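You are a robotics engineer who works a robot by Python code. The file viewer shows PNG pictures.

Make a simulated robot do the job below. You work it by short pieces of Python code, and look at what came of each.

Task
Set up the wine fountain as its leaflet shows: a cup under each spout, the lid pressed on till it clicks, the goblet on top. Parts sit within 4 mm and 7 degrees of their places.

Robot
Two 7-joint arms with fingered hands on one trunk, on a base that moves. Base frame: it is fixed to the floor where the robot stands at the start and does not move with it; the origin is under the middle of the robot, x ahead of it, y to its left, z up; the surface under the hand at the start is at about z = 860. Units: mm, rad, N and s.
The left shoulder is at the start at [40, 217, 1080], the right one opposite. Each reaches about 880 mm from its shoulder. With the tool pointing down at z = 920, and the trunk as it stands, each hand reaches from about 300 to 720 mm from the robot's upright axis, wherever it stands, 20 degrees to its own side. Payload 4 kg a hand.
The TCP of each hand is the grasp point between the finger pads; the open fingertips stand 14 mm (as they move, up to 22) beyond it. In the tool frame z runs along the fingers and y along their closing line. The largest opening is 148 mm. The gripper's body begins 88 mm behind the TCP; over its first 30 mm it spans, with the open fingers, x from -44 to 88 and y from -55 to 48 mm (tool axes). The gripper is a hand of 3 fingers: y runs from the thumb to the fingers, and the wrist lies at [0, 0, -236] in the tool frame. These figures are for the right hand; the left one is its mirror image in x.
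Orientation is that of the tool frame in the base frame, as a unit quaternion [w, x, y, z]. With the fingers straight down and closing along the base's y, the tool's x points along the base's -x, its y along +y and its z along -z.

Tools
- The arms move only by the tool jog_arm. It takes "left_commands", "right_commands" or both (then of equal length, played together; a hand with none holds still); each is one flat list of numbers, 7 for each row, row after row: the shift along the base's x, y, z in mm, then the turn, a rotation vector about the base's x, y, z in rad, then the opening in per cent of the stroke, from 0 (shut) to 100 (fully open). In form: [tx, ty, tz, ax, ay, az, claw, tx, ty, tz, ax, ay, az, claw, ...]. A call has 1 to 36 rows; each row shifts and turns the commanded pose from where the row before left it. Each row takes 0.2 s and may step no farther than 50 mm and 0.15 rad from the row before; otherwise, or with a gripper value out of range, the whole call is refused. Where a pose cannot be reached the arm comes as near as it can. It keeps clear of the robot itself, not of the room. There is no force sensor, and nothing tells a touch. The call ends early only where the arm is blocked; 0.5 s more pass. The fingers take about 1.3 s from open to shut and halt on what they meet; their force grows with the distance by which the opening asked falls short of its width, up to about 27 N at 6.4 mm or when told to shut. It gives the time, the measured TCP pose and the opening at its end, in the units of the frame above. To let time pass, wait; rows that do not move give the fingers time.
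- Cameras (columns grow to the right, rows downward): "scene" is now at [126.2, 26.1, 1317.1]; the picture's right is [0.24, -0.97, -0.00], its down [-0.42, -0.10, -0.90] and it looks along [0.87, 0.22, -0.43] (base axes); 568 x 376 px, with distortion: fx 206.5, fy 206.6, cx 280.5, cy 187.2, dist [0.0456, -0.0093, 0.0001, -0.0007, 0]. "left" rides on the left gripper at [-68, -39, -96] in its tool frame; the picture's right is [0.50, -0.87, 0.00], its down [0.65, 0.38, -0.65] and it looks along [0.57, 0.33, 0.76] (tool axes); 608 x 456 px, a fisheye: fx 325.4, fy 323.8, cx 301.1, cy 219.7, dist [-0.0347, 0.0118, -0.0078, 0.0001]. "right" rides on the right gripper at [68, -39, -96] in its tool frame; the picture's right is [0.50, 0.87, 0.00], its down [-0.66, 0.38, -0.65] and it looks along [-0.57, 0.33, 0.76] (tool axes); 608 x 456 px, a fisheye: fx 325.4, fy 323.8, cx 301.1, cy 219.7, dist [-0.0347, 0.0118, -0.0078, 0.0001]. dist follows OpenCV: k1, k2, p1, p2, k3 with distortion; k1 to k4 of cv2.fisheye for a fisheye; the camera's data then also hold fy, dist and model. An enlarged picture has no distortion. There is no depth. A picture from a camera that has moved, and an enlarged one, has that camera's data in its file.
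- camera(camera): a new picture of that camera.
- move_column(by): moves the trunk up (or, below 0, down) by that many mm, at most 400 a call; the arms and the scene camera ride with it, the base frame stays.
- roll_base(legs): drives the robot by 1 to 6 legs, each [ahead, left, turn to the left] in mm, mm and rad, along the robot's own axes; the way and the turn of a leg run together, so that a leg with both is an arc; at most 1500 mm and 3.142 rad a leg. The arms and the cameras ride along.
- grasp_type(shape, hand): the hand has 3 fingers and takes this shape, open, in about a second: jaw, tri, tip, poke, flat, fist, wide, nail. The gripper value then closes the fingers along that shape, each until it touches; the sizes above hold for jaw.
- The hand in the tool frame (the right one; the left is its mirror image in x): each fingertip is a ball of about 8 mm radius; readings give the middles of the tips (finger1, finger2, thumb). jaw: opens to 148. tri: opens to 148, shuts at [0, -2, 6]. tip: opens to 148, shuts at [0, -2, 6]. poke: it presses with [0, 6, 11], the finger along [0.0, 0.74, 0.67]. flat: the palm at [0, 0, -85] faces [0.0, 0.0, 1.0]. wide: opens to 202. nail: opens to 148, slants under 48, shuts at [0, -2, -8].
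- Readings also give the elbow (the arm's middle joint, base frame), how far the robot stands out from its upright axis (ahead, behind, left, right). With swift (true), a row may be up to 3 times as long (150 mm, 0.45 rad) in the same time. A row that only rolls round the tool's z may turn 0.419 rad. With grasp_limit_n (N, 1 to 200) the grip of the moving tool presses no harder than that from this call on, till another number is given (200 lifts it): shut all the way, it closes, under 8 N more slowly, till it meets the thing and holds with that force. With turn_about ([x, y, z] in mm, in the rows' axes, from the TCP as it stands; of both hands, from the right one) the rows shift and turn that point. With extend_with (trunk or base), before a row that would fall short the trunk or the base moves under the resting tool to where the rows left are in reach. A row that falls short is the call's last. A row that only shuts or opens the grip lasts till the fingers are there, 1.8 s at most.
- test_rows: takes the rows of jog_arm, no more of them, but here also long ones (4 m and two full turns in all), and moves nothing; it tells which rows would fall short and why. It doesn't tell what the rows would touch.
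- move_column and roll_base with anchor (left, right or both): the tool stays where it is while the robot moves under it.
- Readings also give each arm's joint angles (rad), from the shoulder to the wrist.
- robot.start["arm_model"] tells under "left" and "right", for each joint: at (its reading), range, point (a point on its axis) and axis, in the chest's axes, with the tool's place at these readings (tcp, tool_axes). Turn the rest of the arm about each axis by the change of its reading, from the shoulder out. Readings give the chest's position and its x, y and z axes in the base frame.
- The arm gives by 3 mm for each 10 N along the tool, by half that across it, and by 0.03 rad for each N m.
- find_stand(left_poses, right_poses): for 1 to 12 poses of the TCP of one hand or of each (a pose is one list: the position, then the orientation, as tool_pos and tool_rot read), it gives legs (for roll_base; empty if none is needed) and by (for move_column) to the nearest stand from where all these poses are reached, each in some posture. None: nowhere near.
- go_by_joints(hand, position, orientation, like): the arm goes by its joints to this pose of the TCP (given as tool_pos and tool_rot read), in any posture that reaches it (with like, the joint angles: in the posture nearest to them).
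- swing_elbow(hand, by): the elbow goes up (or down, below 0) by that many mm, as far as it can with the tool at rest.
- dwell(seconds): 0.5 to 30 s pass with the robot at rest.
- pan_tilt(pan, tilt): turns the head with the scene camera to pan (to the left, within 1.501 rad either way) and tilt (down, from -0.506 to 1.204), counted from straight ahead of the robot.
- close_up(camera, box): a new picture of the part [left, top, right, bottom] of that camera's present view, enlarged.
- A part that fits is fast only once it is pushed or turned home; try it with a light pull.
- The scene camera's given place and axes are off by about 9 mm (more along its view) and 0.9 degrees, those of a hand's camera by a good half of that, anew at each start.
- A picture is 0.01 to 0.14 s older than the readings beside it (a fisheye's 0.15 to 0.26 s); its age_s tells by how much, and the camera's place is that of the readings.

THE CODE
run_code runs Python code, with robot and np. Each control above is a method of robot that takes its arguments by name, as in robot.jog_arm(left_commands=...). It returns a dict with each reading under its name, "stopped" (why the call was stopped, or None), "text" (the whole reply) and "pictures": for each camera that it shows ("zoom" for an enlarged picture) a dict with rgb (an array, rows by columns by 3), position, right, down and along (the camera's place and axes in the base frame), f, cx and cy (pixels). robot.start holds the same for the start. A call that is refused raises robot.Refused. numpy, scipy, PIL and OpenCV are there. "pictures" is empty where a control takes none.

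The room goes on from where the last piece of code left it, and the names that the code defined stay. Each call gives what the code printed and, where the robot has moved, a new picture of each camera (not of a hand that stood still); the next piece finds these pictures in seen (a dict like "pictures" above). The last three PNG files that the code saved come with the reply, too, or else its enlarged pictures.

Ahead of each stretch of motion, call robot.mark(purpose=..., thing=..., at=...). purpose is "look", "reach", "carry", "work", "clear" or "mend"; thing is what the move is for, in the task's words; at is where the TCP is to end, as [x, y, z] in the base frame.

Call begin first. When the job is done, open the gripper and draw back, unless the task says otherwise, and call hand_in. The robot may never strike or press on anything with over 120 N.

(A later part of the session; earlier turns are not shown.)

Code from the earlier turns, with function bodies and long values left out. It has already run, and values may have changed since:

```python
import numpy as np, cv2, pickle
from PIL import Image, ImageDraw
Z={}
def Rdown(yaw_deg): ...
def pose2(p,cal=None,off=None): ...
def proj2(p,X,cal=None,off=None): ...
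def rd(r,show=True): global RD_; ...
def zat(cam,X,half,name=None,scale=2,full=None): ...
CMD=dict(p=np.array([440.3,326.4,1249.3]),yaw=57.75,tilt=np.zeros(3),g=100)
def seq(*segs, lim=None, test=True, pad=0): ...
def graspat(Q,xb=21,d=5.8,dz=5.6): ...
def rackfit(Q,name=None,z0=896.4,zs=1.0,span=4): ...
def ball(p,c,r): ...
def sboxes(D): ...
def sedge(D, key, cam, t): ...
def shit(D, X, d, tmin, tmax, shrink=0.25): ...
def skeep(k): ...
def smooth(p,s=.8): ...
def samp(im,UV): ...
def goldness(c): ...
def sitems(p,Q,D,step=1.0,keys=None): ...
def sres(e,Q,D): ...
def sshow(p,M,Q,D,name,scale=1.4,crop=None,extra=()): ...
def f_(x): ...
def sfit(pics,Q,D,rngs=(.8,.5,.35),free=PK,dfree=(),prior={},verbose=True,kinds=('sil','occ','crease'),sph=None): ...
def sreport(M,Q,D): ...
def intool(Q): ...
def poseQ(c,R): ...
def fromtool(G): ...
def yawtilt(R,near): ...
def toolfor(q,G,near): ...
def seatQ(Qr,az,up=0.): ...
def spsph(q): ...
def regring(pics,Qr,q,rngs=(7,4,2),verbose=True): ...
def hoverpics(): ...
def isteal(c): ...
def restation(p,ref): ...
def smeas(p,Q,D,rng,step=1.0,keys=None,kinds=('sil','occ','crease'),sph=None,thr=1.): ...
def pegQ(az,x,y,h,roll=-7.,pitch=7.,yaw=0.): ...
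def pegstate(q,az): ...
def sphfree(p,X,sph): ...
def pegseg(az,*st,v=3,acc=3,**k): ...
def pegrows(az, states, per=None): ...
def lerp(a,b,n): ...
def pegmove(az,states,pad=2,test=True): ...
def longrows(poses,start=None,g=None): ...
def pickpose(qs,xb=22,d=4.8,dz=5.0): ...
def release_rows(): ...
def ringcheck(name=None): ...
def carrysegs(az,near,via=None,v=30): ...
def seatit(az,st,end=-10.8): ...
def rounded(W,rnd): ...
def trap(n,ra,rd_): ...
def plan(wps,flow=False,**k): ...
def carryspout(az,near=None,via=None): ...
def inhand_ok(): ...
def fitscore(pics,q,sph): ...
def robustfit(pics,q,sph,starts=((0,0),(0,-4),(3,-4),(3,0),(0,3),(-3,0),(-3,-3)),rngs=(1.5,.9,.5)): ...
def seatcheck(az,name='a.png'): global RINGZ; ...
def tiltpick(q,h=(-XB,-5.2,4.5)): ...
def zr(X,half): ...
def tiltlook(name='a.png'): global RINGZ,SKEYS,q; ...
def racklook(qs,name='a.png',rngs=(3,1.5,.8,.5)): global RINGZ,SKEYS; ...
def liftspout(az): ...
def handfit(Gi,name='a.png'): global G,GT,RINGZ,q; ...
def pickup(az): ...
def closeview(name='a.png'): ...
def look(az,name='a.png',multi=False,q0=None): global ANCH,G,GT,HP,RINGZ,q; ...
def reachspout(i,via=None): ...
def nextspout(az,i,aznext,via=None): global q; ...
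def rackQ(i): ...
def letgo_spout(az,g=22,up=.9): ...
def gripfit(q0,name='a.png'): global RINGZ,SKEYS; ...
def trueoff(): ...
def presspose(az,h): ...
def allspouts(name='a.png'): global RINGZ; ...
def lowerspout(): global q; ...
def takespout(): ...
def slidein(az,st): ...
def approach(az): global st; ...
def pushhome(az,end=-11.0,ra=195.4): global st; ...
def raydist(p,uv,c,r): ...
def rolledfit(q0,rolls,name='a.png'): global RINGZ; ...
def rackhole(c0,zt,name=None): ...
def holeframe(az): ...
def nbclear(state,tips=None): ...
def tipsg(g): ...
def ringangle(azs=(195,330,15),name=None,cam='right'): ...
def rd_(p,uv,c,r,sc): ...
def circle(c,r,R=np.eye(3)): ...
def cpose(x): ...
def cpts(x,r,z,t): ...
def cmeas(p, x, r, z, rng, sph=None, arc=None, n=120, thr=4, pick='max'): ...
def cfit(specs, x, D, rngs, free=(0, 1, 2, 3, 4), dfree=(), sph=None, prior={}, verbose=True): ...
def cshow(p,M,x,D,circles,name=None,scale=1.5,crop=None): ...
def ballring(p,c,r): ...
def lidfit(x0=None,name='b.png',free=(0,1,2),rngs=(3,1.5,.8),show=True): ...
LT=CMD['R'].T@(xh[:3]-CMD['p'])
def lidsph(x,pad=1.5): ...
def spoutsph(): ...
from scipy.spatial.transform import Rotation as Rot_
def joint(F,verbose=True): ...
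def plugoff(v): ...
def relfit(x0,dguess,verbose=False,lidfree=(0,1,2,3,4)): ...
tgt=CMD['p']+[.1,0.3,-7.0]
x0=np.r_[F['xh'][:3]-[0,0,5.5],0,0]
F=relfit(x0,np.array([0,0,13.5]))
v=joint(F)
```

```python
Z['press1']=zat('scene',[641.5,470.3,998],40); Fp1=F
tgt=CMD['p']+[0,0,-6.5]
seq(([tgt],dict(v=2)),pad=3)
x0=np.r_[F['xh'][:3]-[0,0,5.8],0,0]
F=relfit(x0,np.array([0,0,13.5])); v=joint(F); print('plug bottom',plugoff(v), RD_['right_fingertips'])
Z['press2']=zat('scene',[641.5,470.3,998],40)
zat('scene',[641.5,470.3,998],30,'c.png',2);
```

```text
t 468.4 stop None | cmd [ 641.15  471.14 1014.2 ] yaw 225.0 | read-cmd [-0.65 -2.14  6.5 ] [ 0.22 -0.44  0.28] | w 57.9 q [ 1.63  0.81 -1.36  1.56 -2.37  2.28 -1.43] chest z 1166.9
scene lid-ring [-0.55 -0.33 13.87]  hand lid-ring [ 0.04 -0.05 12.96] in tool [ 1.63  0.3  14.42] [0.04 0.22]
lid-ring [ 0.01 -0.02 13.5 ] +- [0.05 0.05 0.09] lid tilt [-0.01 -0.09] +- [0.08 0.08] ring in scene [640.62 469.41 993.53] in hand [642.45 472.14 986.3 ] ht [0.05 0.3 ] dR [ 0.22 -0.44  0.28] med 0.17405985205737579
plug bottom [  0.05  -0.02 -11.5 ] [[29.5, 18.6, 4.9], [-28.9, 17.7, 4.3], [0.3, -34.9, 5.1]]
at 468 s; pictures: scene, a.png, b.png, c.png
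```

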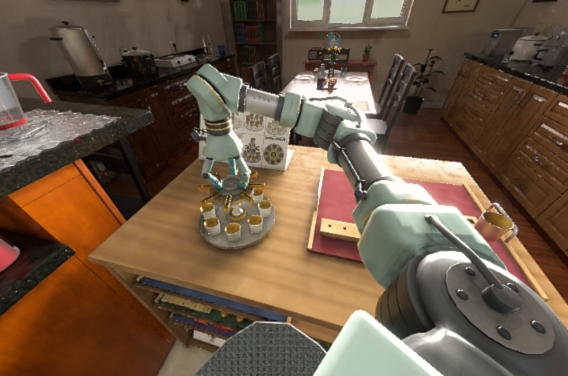

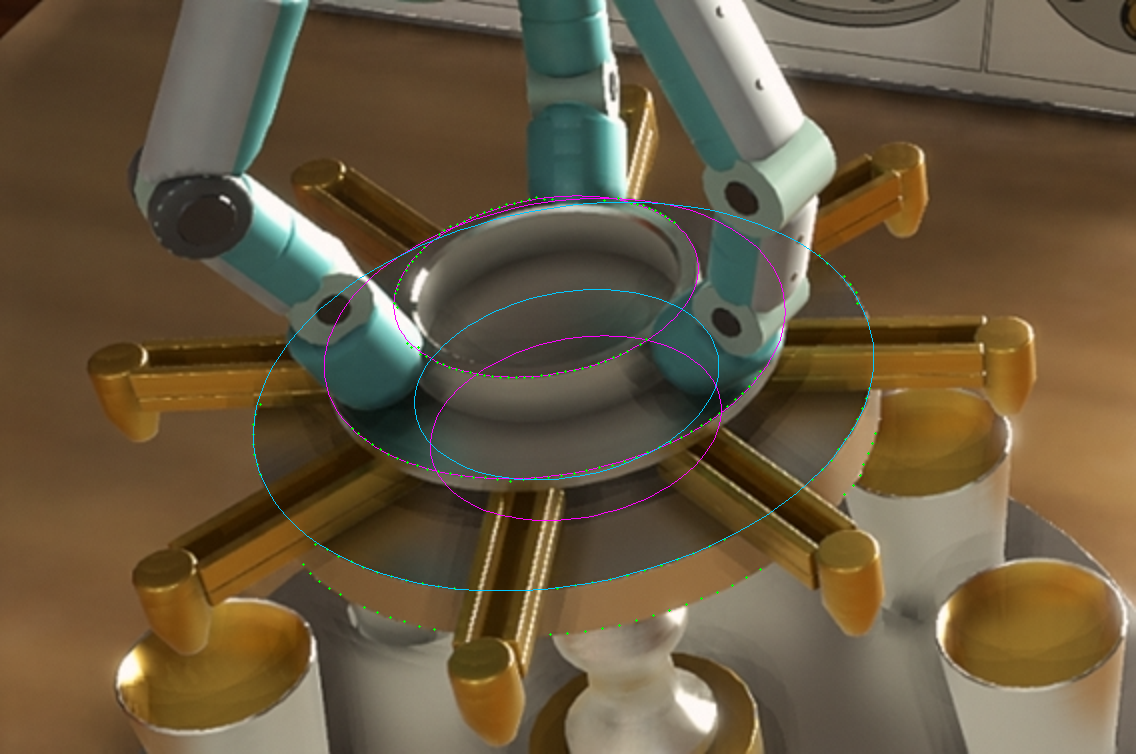

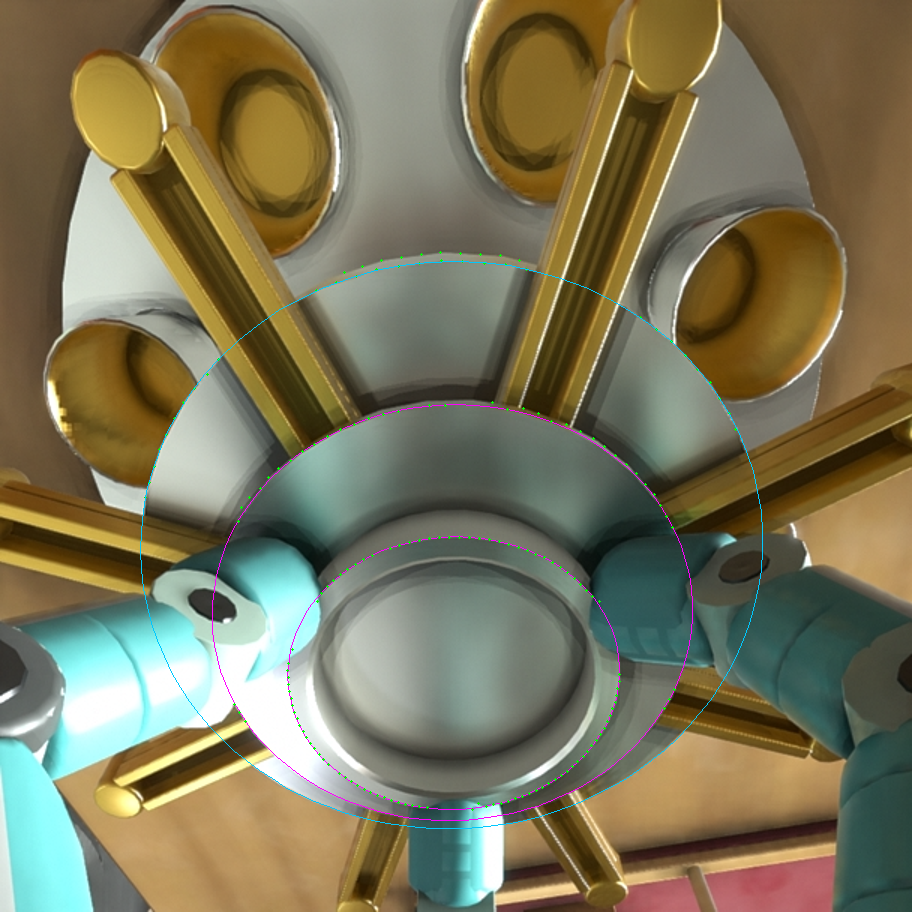

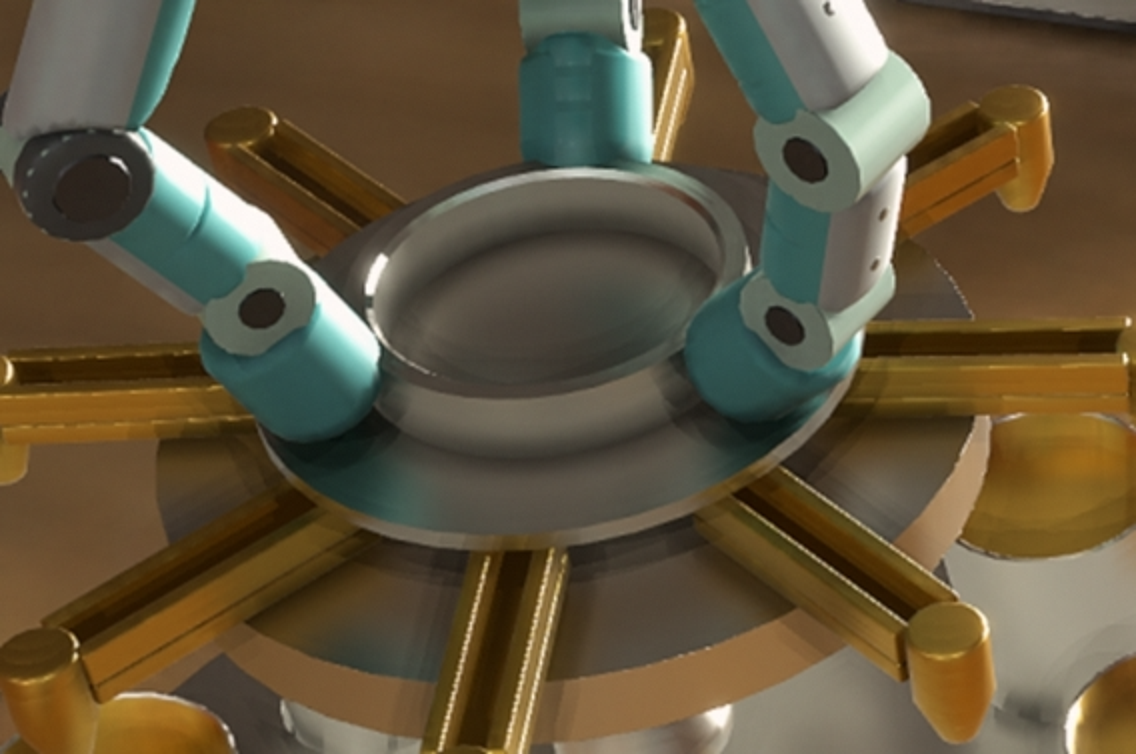

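```python
Fp2=F
tgt=CMD['p']+[0,0,-4.]
seq(([tgt],dict(v=2)),pad=3)
x0=np.r_[F['xh'][:3]-[0,0,3.8],0,0]
F=relfit(x0,np.array([0,0,13.3])); v=joint(F); print('plug bottom',plugoff(v), RD_['right_fingertips'])
Z['press3']=zat('scene',[641.5,470.3,998],40)
import cv2
def shiftof(a,b,box):
    l,t,r_,bt=box; A=cv2.cvtColor(a['rgb'],cv2.COLOR_RGB2GRAY).astype(np.float32); B=cv2.cvtColor(b['rgb'],cv2.COLOR_RGB2GRAY).astype(np.float32)
    W=np.array([[1,0,l],[0,1,t]],np.float32); c,W=cv2.findTransformECC(A[t:bt,l:r_],B,W,cv2.MOTION_TRANSLATION,(3,100,1e-6),None,3); return np.round(W[:,2]-[l,t],2)
p=Z['pre_press']
def boxat(p,X,h,hv=None): u,v_=proj2(p,np.array([X],float))[0]; hv=hv or h; return (int(u-h),int(v_-hv),int(u+h),int(v_+hv))
dirn=lambda a: np.array([np.cos(np.radians(a)),np.sin(np.radians(a)),0]); c0=np.array([641.,469.4,0])
BX=dict(collar=boxat(p,c0+30*dirn(205)+[0,0,1020],30,10),ring=boxat(p,c0+63*dirn(218)+[0,0,988],25,22),headL=boxat(p,c0+90*dirn(149)+[0,0,995],22),headR=boxat(p,c0+90*dirn(284)+[0,0,995],22),cup=boxat(p,c0+90*dirn(285)+[0,0,918],40,25))
print('px/mm',p['f']/np.linalg.norm(pose2(p)[1]-[641,470,1000]))
for k in('press1','press2','press3'): print(k,{n:shiftof(p,Z[k],b) for n,b in BX.items()})
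zat('scene',[641.5,470.3,998],30,'c.png',2);
```

```text
t 469.5 stop None | cmd [ 641.15  471.14 1010.2 ] yaw 225.0 | read-cmd [-0.55 -2.14 10.3 ] [ 0.44 -0.35  0.28] | w 58.7 q [ 1.63  0.81 -1.36  1.56 -2.37  2.28 -1.43] chest z 1166.3
scene lid-ring [-0.87 -0.6  14.09]  hand lid-ring [ 0.07  0.06 13.12] in tool [ 1.69  0.34 14.14] [-0.01  0.29]
lid-ring [ 0.04 -0.   13.33] +- [0.05 0.05 0.09] lid tilt [0.06 0.04] +- [0.09 0.08] ring in scene [640.49 469.35 993.85] in hand [642.5  472.06 982.71] ht [-0.14  0.24] dR [ 0.44 -0.35  0.28] med 0.14910843796130596
plug bottom [  0.02   0.02 -11.67] [[30.1, 17.3, 4.0], [-28.9, 17.7, 4.3], [0.3, -34.9, 5.1]]
px/mm 2.3866092246797024
press1 {'collar': array([-0.12,  0.98]), 'ring': array([-0.26, -0.26]), 'headL': array([-0.05,  0.23]), 'headR': array([-1.01,  0.04]), 'cup': array([-0.24, -0.08])}
press2 {'collar': array([-0.99,  3.  ]), 'ring': array([-0.02,  0.17]), 'headL': array([ 0.65, -1.16]), 'headR': array([-1.82, -1.02]), 'cup': array([-0.25, -0.17])}
press3 {'collar': array([-0.79,  2.34]), 'ring': array([-0.57, -0.49]), 'headL': array([ 0.73, -2.02]), 'headR': array([-2.48, -1.22]), 'cup': array([-0.68, -0.52])}
at 470 s; pictures: scene, a.png, b.png, c.png
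```

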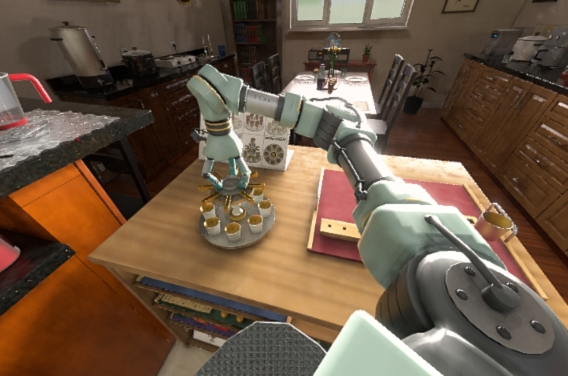

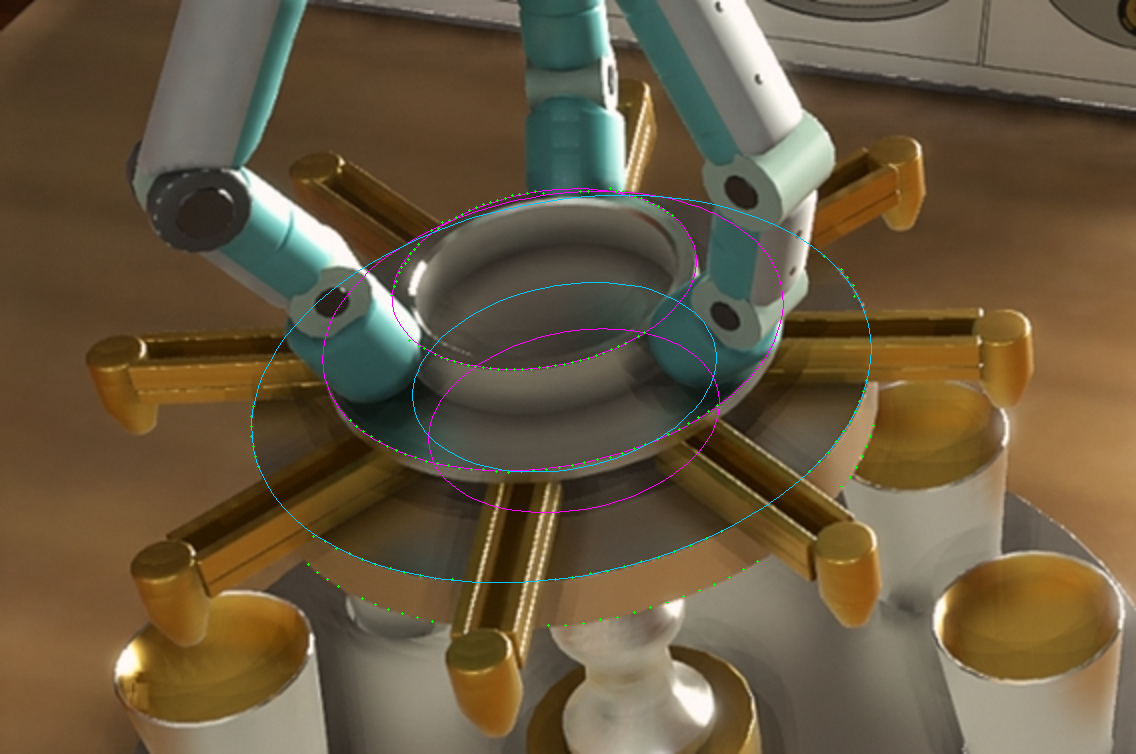

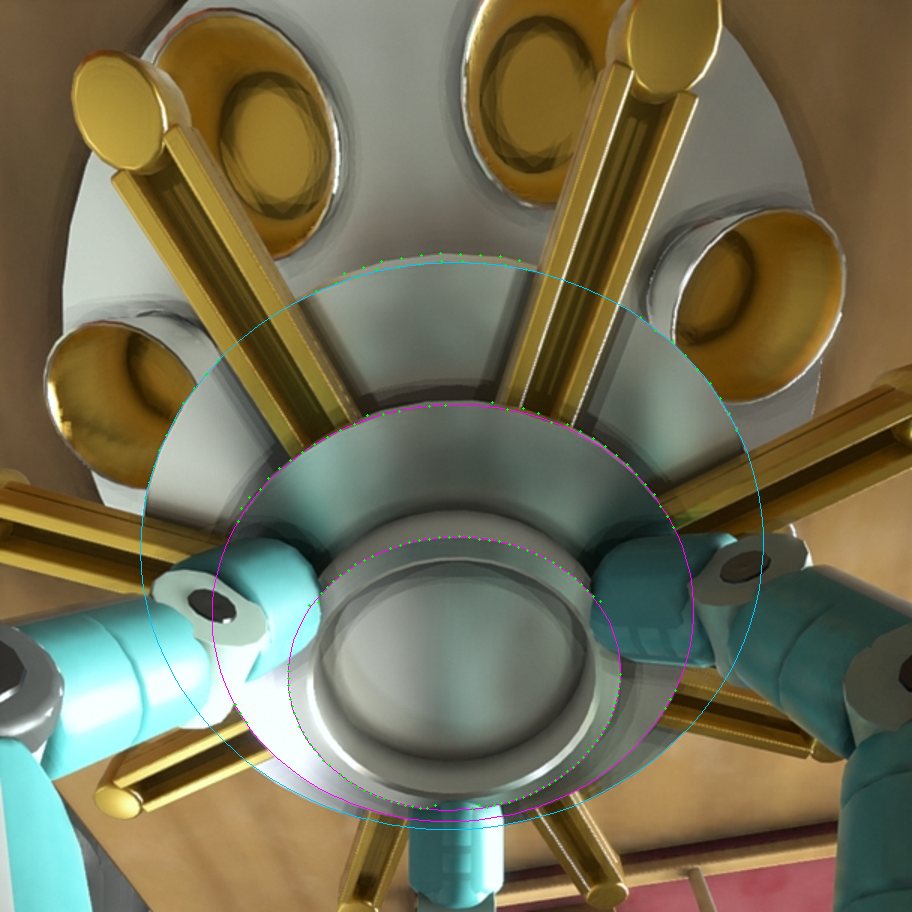

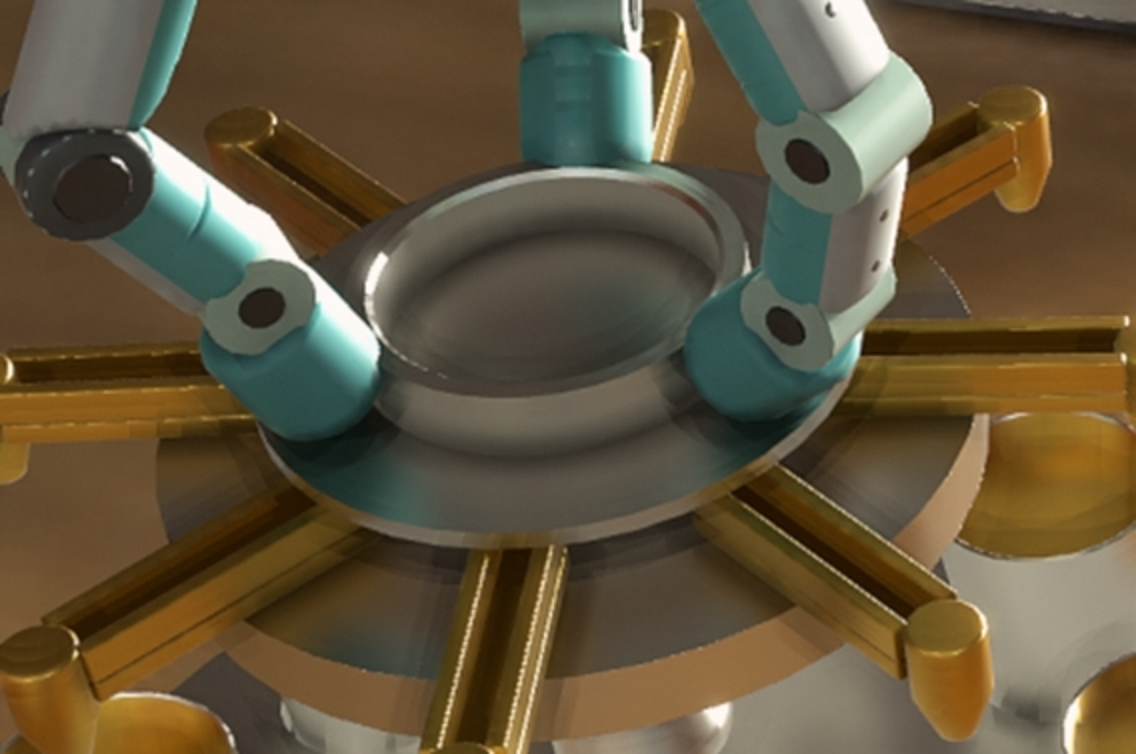

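```python
Fp3=F
tgt=np.array([641.05,470.9,1028.8])
seq(([tgt],dict(v=5)),pad=3)
x0=np.r_[CMD['p']+CMD['R']@[1.6,0,15.],0,0]
F=relfit(x0,np.array([0,0,13.3])); v=joint(F); print('plug bottom',plugoff(v), RD_['right_fingertips'])
Z['pull']=zat('scene',[641.5,470.3,998],40)
for k in('press3','pull'): print(k,{n:shiftof(p,Z[k],b) for n,b in BX.items()})
zat('scene',[641.5,470.3,975],55,'c.png',2);
```

```text
t 471.0 stop None | cmd [ 641.05  470.9  1028.8 ] yaw 225.0 | read-cmd [ 0.55 -3.3  -7.1 ] [ 0.09 -0.12  0.18] | w 57.4 q [ 1.64  0.82 -1.37  1.57 -2.36  2.29 -1.42] chest z 1165.9
scene lid-ring [ 1.11  0.8  12.53]  hand lid-ring [ 0.   -0.16 12.77] in tool [ 1.54 -0.17 15.19] [0.74 0.16]
lid-ring [ 0.04 -0.   13.42] +- [0.05 0.05 0.09] lid tilt [0.29 0.15] +- [0.09 0.08] ring in scene [640.75 468.31 994.09] in hand [ 642.    472.27 1000.23] ht [0.46 0.  ] dR [ 0.09 -0.12  0.18] med 0.1807942638468002
plug bottom [ -0.02   0.13 -11.58] [[30.4, 17.4, 4.4], [-28.9, 16.8, 5.6], [0.3, -34.9, 5.1]]
press3 {'collar': array([-0.79,  2.34]), 'ring': array([-0.57, -0.49]), 'headL': array([ 0.73, -2.02]), 'headR': array([-2.48, -1.22]), 'cup': array([-0.68, -0.52])}
pull {'collar': array([2.6 , 2.19]), 'ring': array([0.99, 0.96]), 'headL': array([ 1.4, -2.9]), 'headR': array([1.76, 0.37]), 'cup': array([0.43, 0.17])}
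at 471 s; pictures: scene, a.png, b.png, c.png
```

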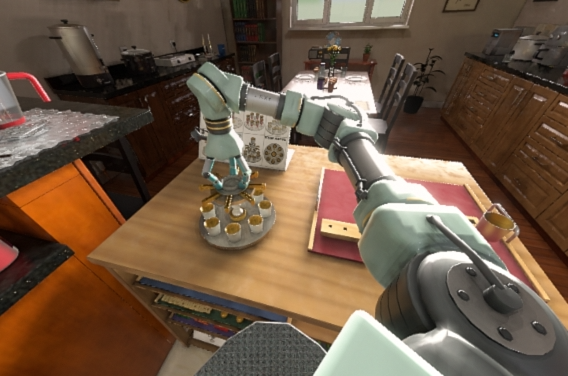

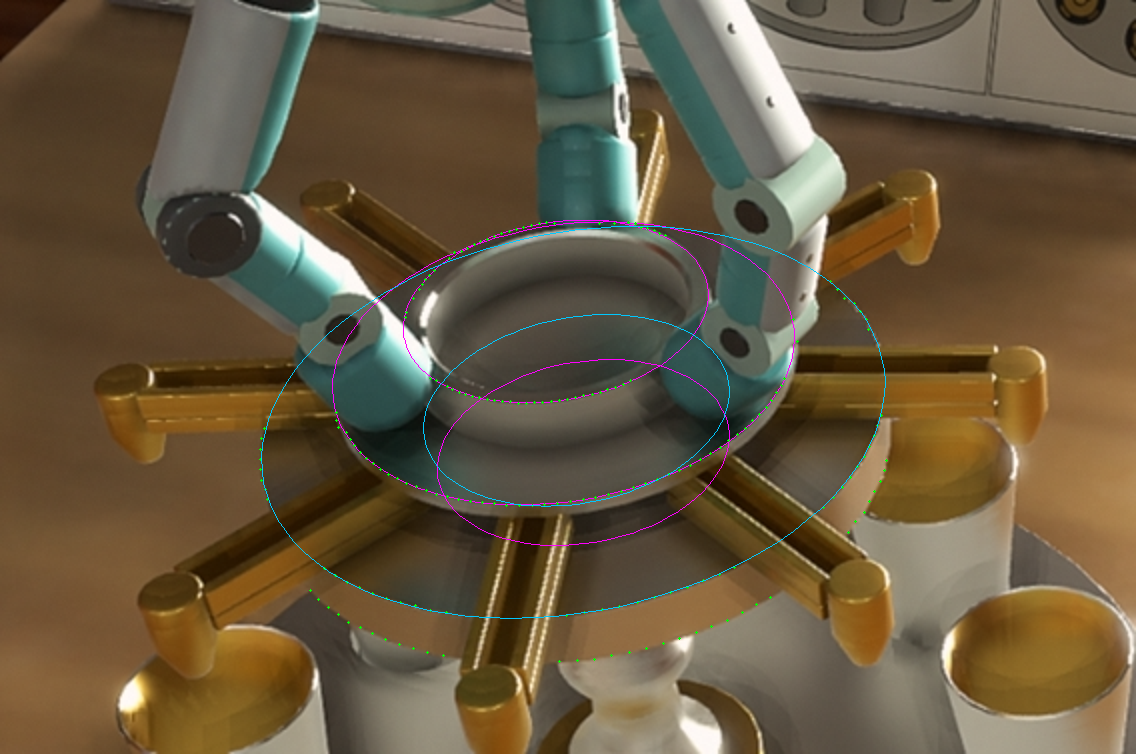

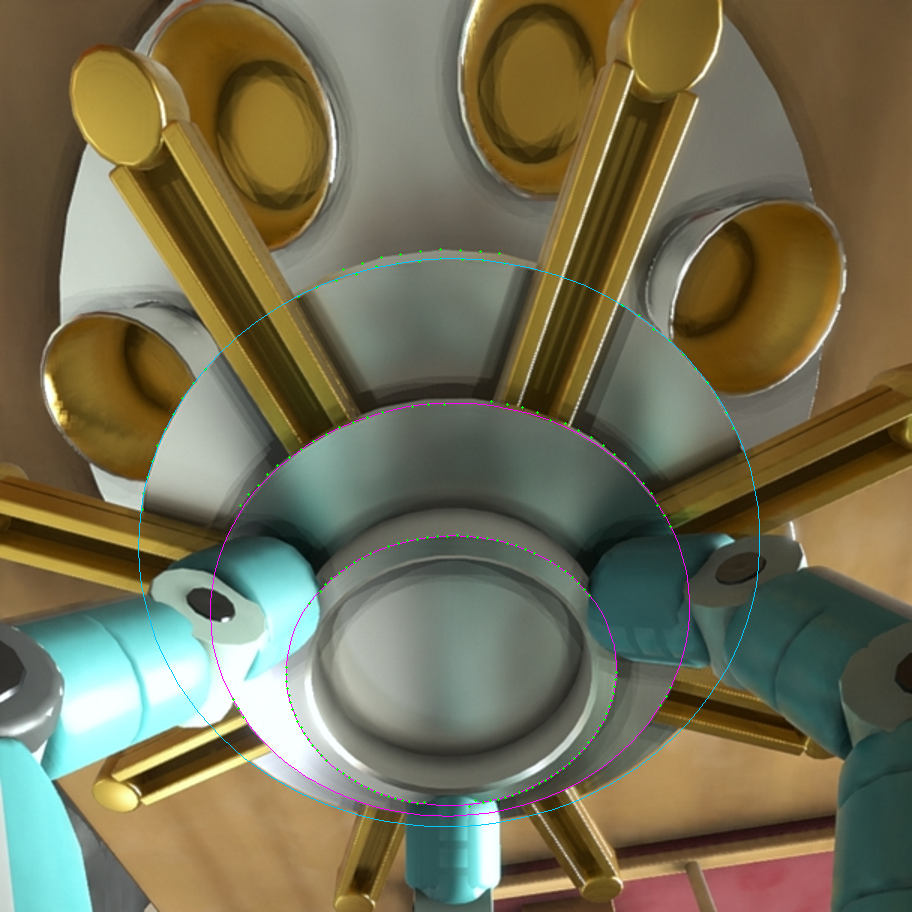

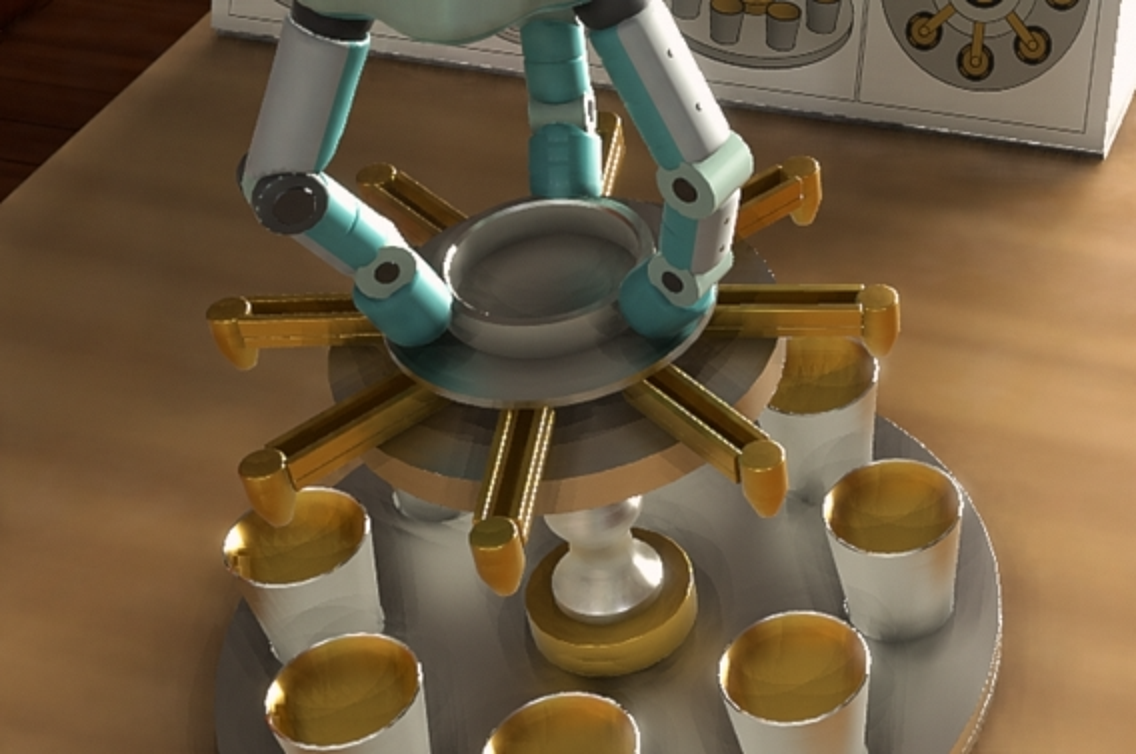

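```python
def ringang(nm=None):
    s=zat('scene',[641.5,470.3,960],75); return s
Z['pullw']=zat('scene',[641.5,470.3,960],75)
tgt=CMD['p']+[.2,.6,1.2]
seq(([tgt],dict(v=.6,yaw=226.6,tilt=np.array([-.1,-.05,0]))),pad=3)
x0=np.r_[CMD['p']+CMD['R']@[1.6,0,15.2],0,0]
F=relfit(x0,np.array([0,0,13.3])); v=joint(F); print('plug bottom',plugoff(v), RD_['right_fingertips'])
Z['turn']=zat('scene',[641.5,470.3,998],40)
BX['headF']=boxat(p,c0+90*dirn(194)+[0,0,995],22)
for k in('press3','pull','turn'): print(k,{n:shiftof(p,Z[k],b) for n,b in BX.items()})
zat('scene',[641.5,470.3,975],55,'c.png',2);
```

```text
t 472.3 stop None | cmd [ 641.25  471.5  1030.  ] yaw 226.6 | read-cmd [ 1.75 -2.6  -6.2 ] [ 0.25 -0.01  0.07] | w 57.5 q [ 1.65  0.82 -1.38  1.56 -2.36  2.29 -1.45] chest z 1166.0
scene lid-ring [-4.38 -2.64 14.81]  hand lid-ring [-4.55 -3.89 14.74] in tool [ 1.65 -0.25 15.39] [0.08 0.48]
lid-ring [-5.1  -3.37 15.49] +- [0.1  0.07 0.13] lid tilt [-0.26  0.27] +- [0.11 0.09] ring in scene [643.06 470.43 994.13] in hand [647.27 476.35 999.15] ht [0.37 0.21] dR [ 0.25 -0.01  0.07] med 0.23835883611333103
plug bottom [-5.22 -3.49 -9.5 ] [[30.4, 17.4, 4.4], [-28.9, 16.8, 5.6], [0.3, -34.9, 5.1]]
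press3 {'collar': array([-0.79,  2.34]), 'ring': array([-0.57, -0.49]), 'headL': array([ 0.73, -2.02]), 'headR': array([-2.48, -1.22]), 'cup': array([-0.68, -0.52]), 'headF': array([-0.69, -2.83])}
pull {'collar': array([2.6 , 2.19]), 'ring': array([0.99, 0.96]), 'headL': array([ 1.4, -2.9]), 'headR': array([1.76, 0.37]), 'cup': array([0.43, 0.17]), 'headF': array([ 0.92, -1.48])}
turn {'collar': array([-0.12, -2.88]), 'ring': array([-0.99, -3.8 ]), 'headL': array([ 2.89, -4.1 ]), 'headR': array([ 0.12, -9.16]), 'cup': array([0.33, 0.27]), 'headF': array([ 6.18, -8.25])}
at 472 s; pictures: scene, a.png, b.png, c.png
```

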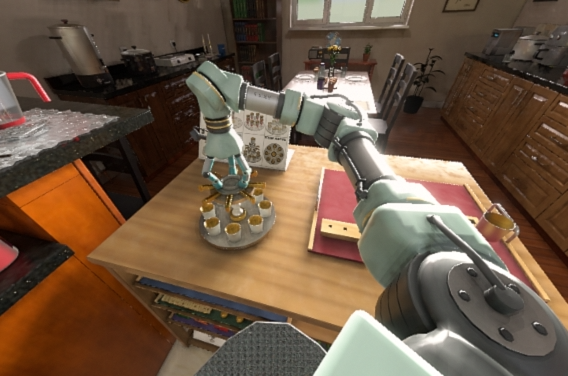

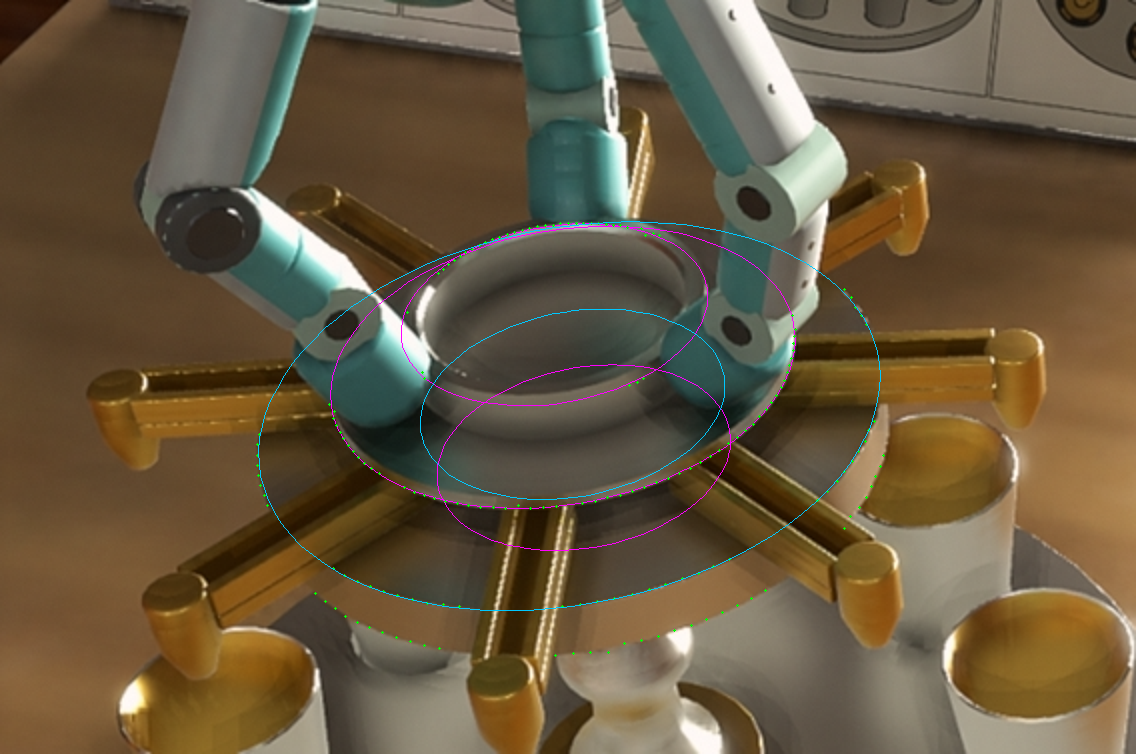

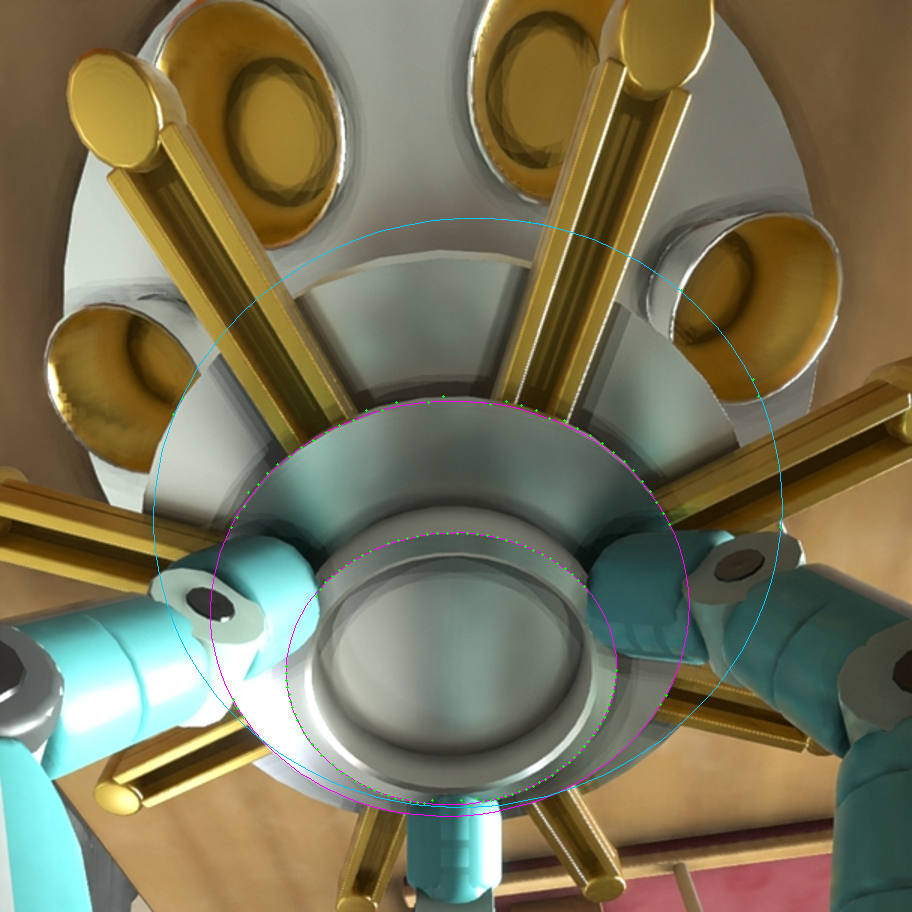

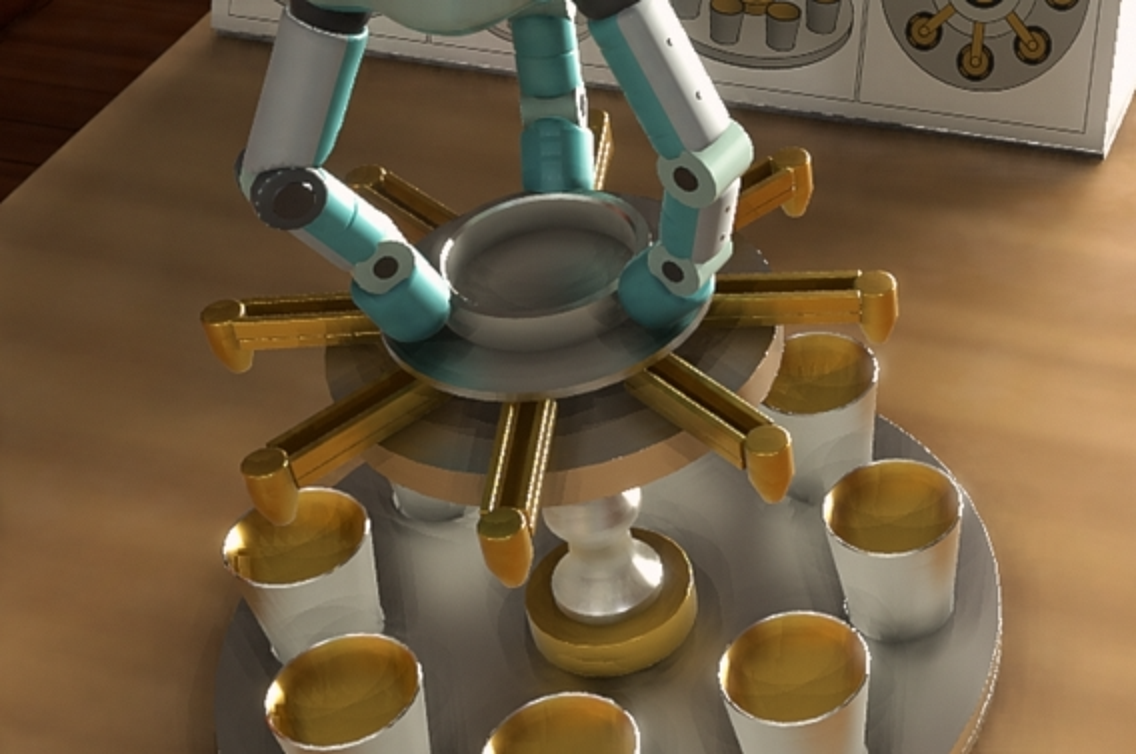

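```python
tgt=np.array([640.7,471.0,1024.6])
seq(([tgt],dict(v=2,tilt=np.array([0.,-.15,0]))),pad=3)
Z['set']=zat('scene',[641.5,470.3,998],40)
for k in('press3','turn','set'): print(k,{n:shiftof(p,Z[k],b) for n,b in BX.items()})
x0=np.r_[CMD['p']+CMD['R']@[1.6,0,15.],0,0]
F=relfit(x0,np.array([0,0,13.3])); v=joint(F); print('plug bottom',plugoff(v), RD_['right_fingertips'])
zat('scene',[641.5,470.3,975],55,'c.png',2);
```

```text
t 473.6 stop None | cmd [ 640.7  471.  1024.6] yaw 226.6 | read-cmd [-0.4 -1.9 -3.3] [ 0.09 -0.06  0.07] | w 57.5 q [ 1.64  0.82 -1.38  1.57 -2.36  2.28 -1.45] chest z 1165.7
press3 {'collar': array([-0.79,  2.34]), 'ring': array([-0.57, -0.49]), 'headL': array([ 0.73, -2.02]), 'headR': array([-2.48, -1.22]), 'cup': array([-0.68, -0.52]), 'headF': array([-0.69, -2.83])}
turn {'collar': array([-0.12, -2.88]), 'ring': array([-0.99, -3.8 ]), 'headL': array([ 2.89, -4.1 ]), 'headR': array([ 0.12, -9.16]), 'cup': array([0.33, 0.27]), 'headF': array([ 6.18, -8.25])}
set {'collar': array([0.37, 2.57]), 'ring': array([0.03, 0.52]), 'headL': array([4.34, 1.37]), 'headR': array([ 0.07, -4.35]), 'cup': array([0.17, 0.11]), 'headF': array([ 6.96, -2.29])}
scene lid-ring [ 1.65  0.97 11.98]  hand lid-ring [-0.25 -0.05 11.97] in tool [ 1.75 -0.25 14.98] [0.27 0.15]
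lid-ring [ 0.13  0.01 13.4 ] +- [0.06 0.05 0.09] lid tilt [-0.02  0.16] +- [0.08 0.08] ring in scene [641.27 469.46 993.21] in hand [641.63 472.41 996.16] ht [ 0.16 -0.02] dR [ 0.09 -0.06  0.07] med 0.14732252865882595
plug bottom [  0.07  -0.   -11.6 ] [[30.4, 17.4, 4.4], [-28.9, 16.8, 5.6], [0.3, -34.9, 5.1]]
at 474 s; pictures: scene, a.png, b.png, c.png
```

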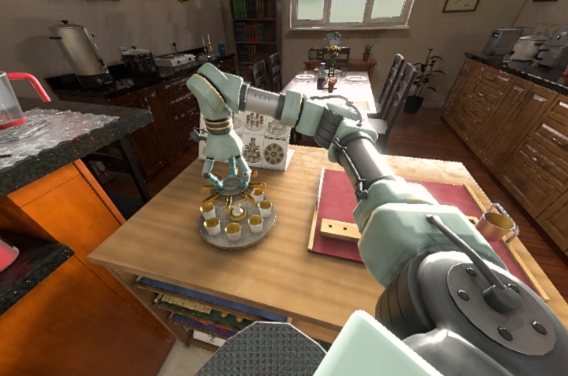

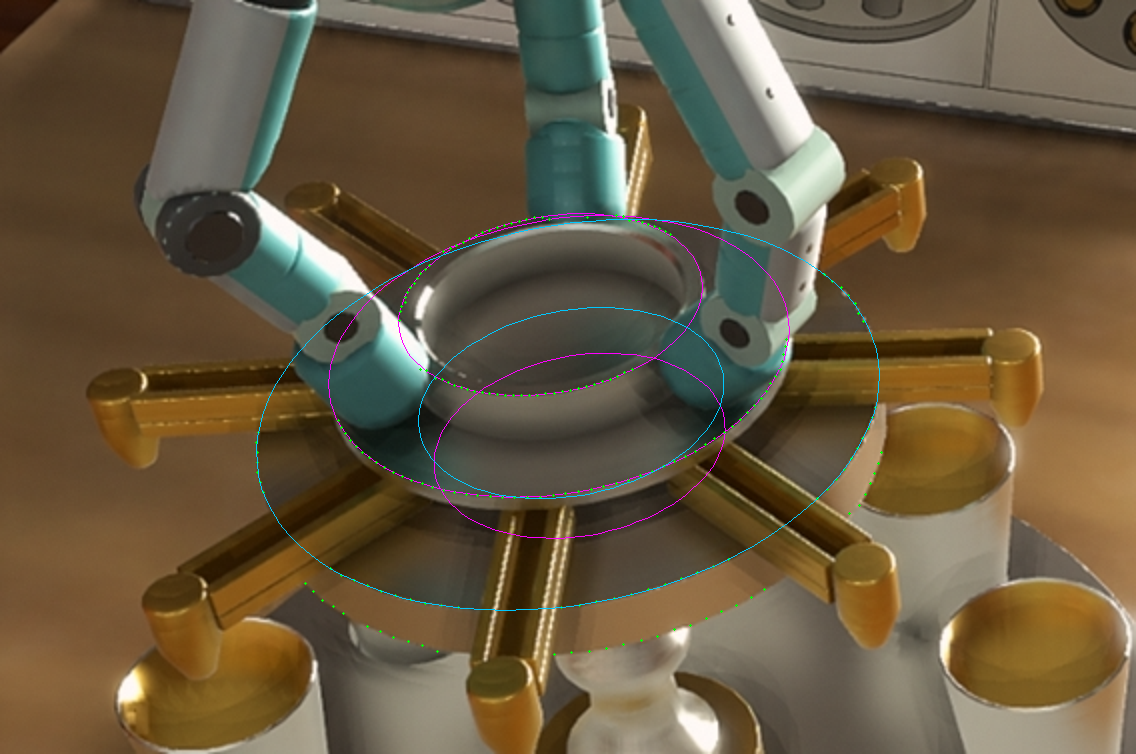

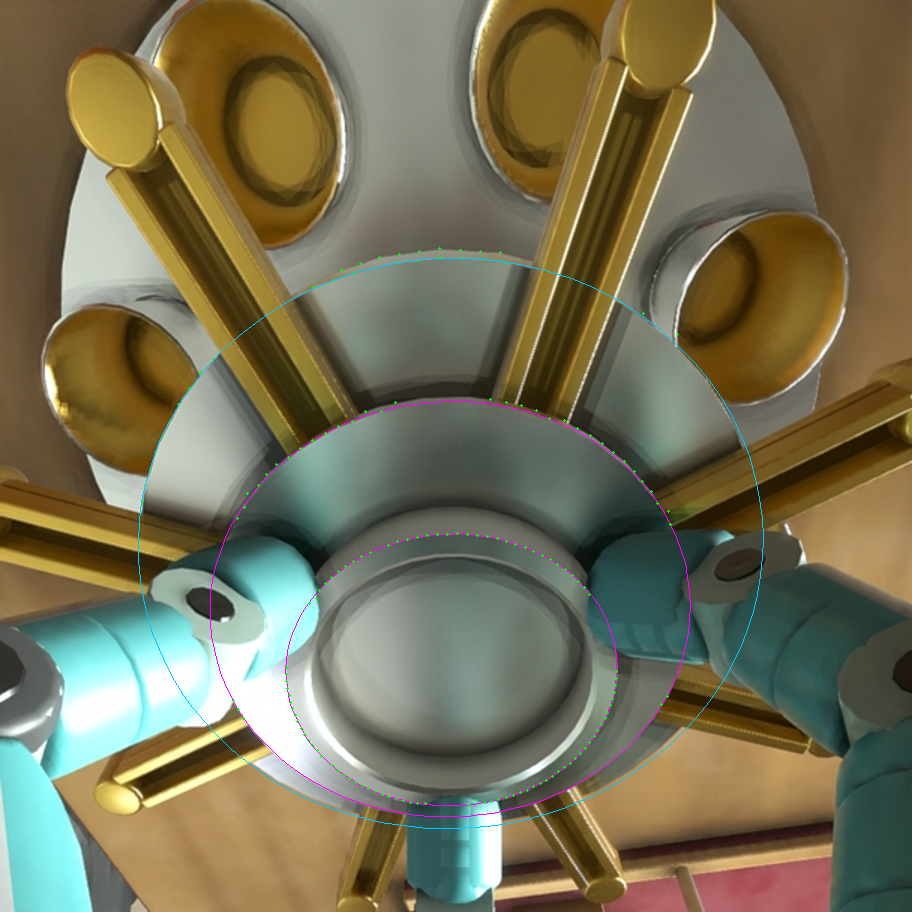

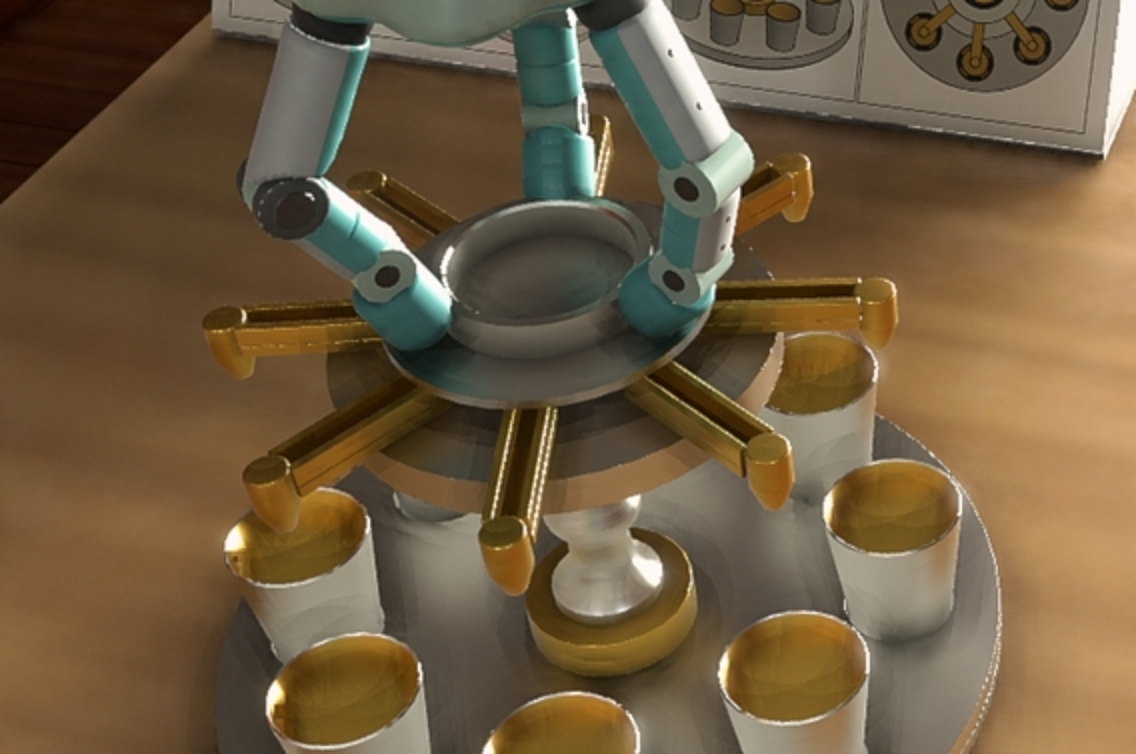

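```python
g1=zat('scene',[675.5,-215.5,920],30,'a.png',2)
Image.fromarray(Z['gobA']['rgb']).resize((912,912)).save('b.png'); Image.fromarray(Z['gobB']['rgb']).resize((912,912)).save('c.png')
keep=dict(CMD)
def longtest(pts):
    rows=[]; p0=CMD['p']; R0=CMD['R']
    for p_,yaw in pts:
        p_=np.array(p_,float); R1=Rdown(yaw); rows+=list(p_-p0)+list(Rot_.from_matrix(R1@R0.T).as_rotvec())+[50.]; p0,R0=p_,R1
    print(robot.test_rows(right_commands=[float(x) for x in rows])['text'])
longtest([([641,471,1065],226),([675,-215,1020],170),([675,-215,965],170),([675,-215,1020],170),([668,50,1100],195),([660,250,1145],210),([641,471,1145],225),([641,471,1105],225),([641,471,1160],225),([620,330,1170],215)])
```

```text
every row is in reach
right fingertips at the last pose, as now bent (base frame): [[654.0, 331.0, 1160.0], [606.0, 297.0, 1160.0], [600.0, 356.0, 1160.0]]
at 474 s; pictures: scene, a.png, b.png, c.png
```

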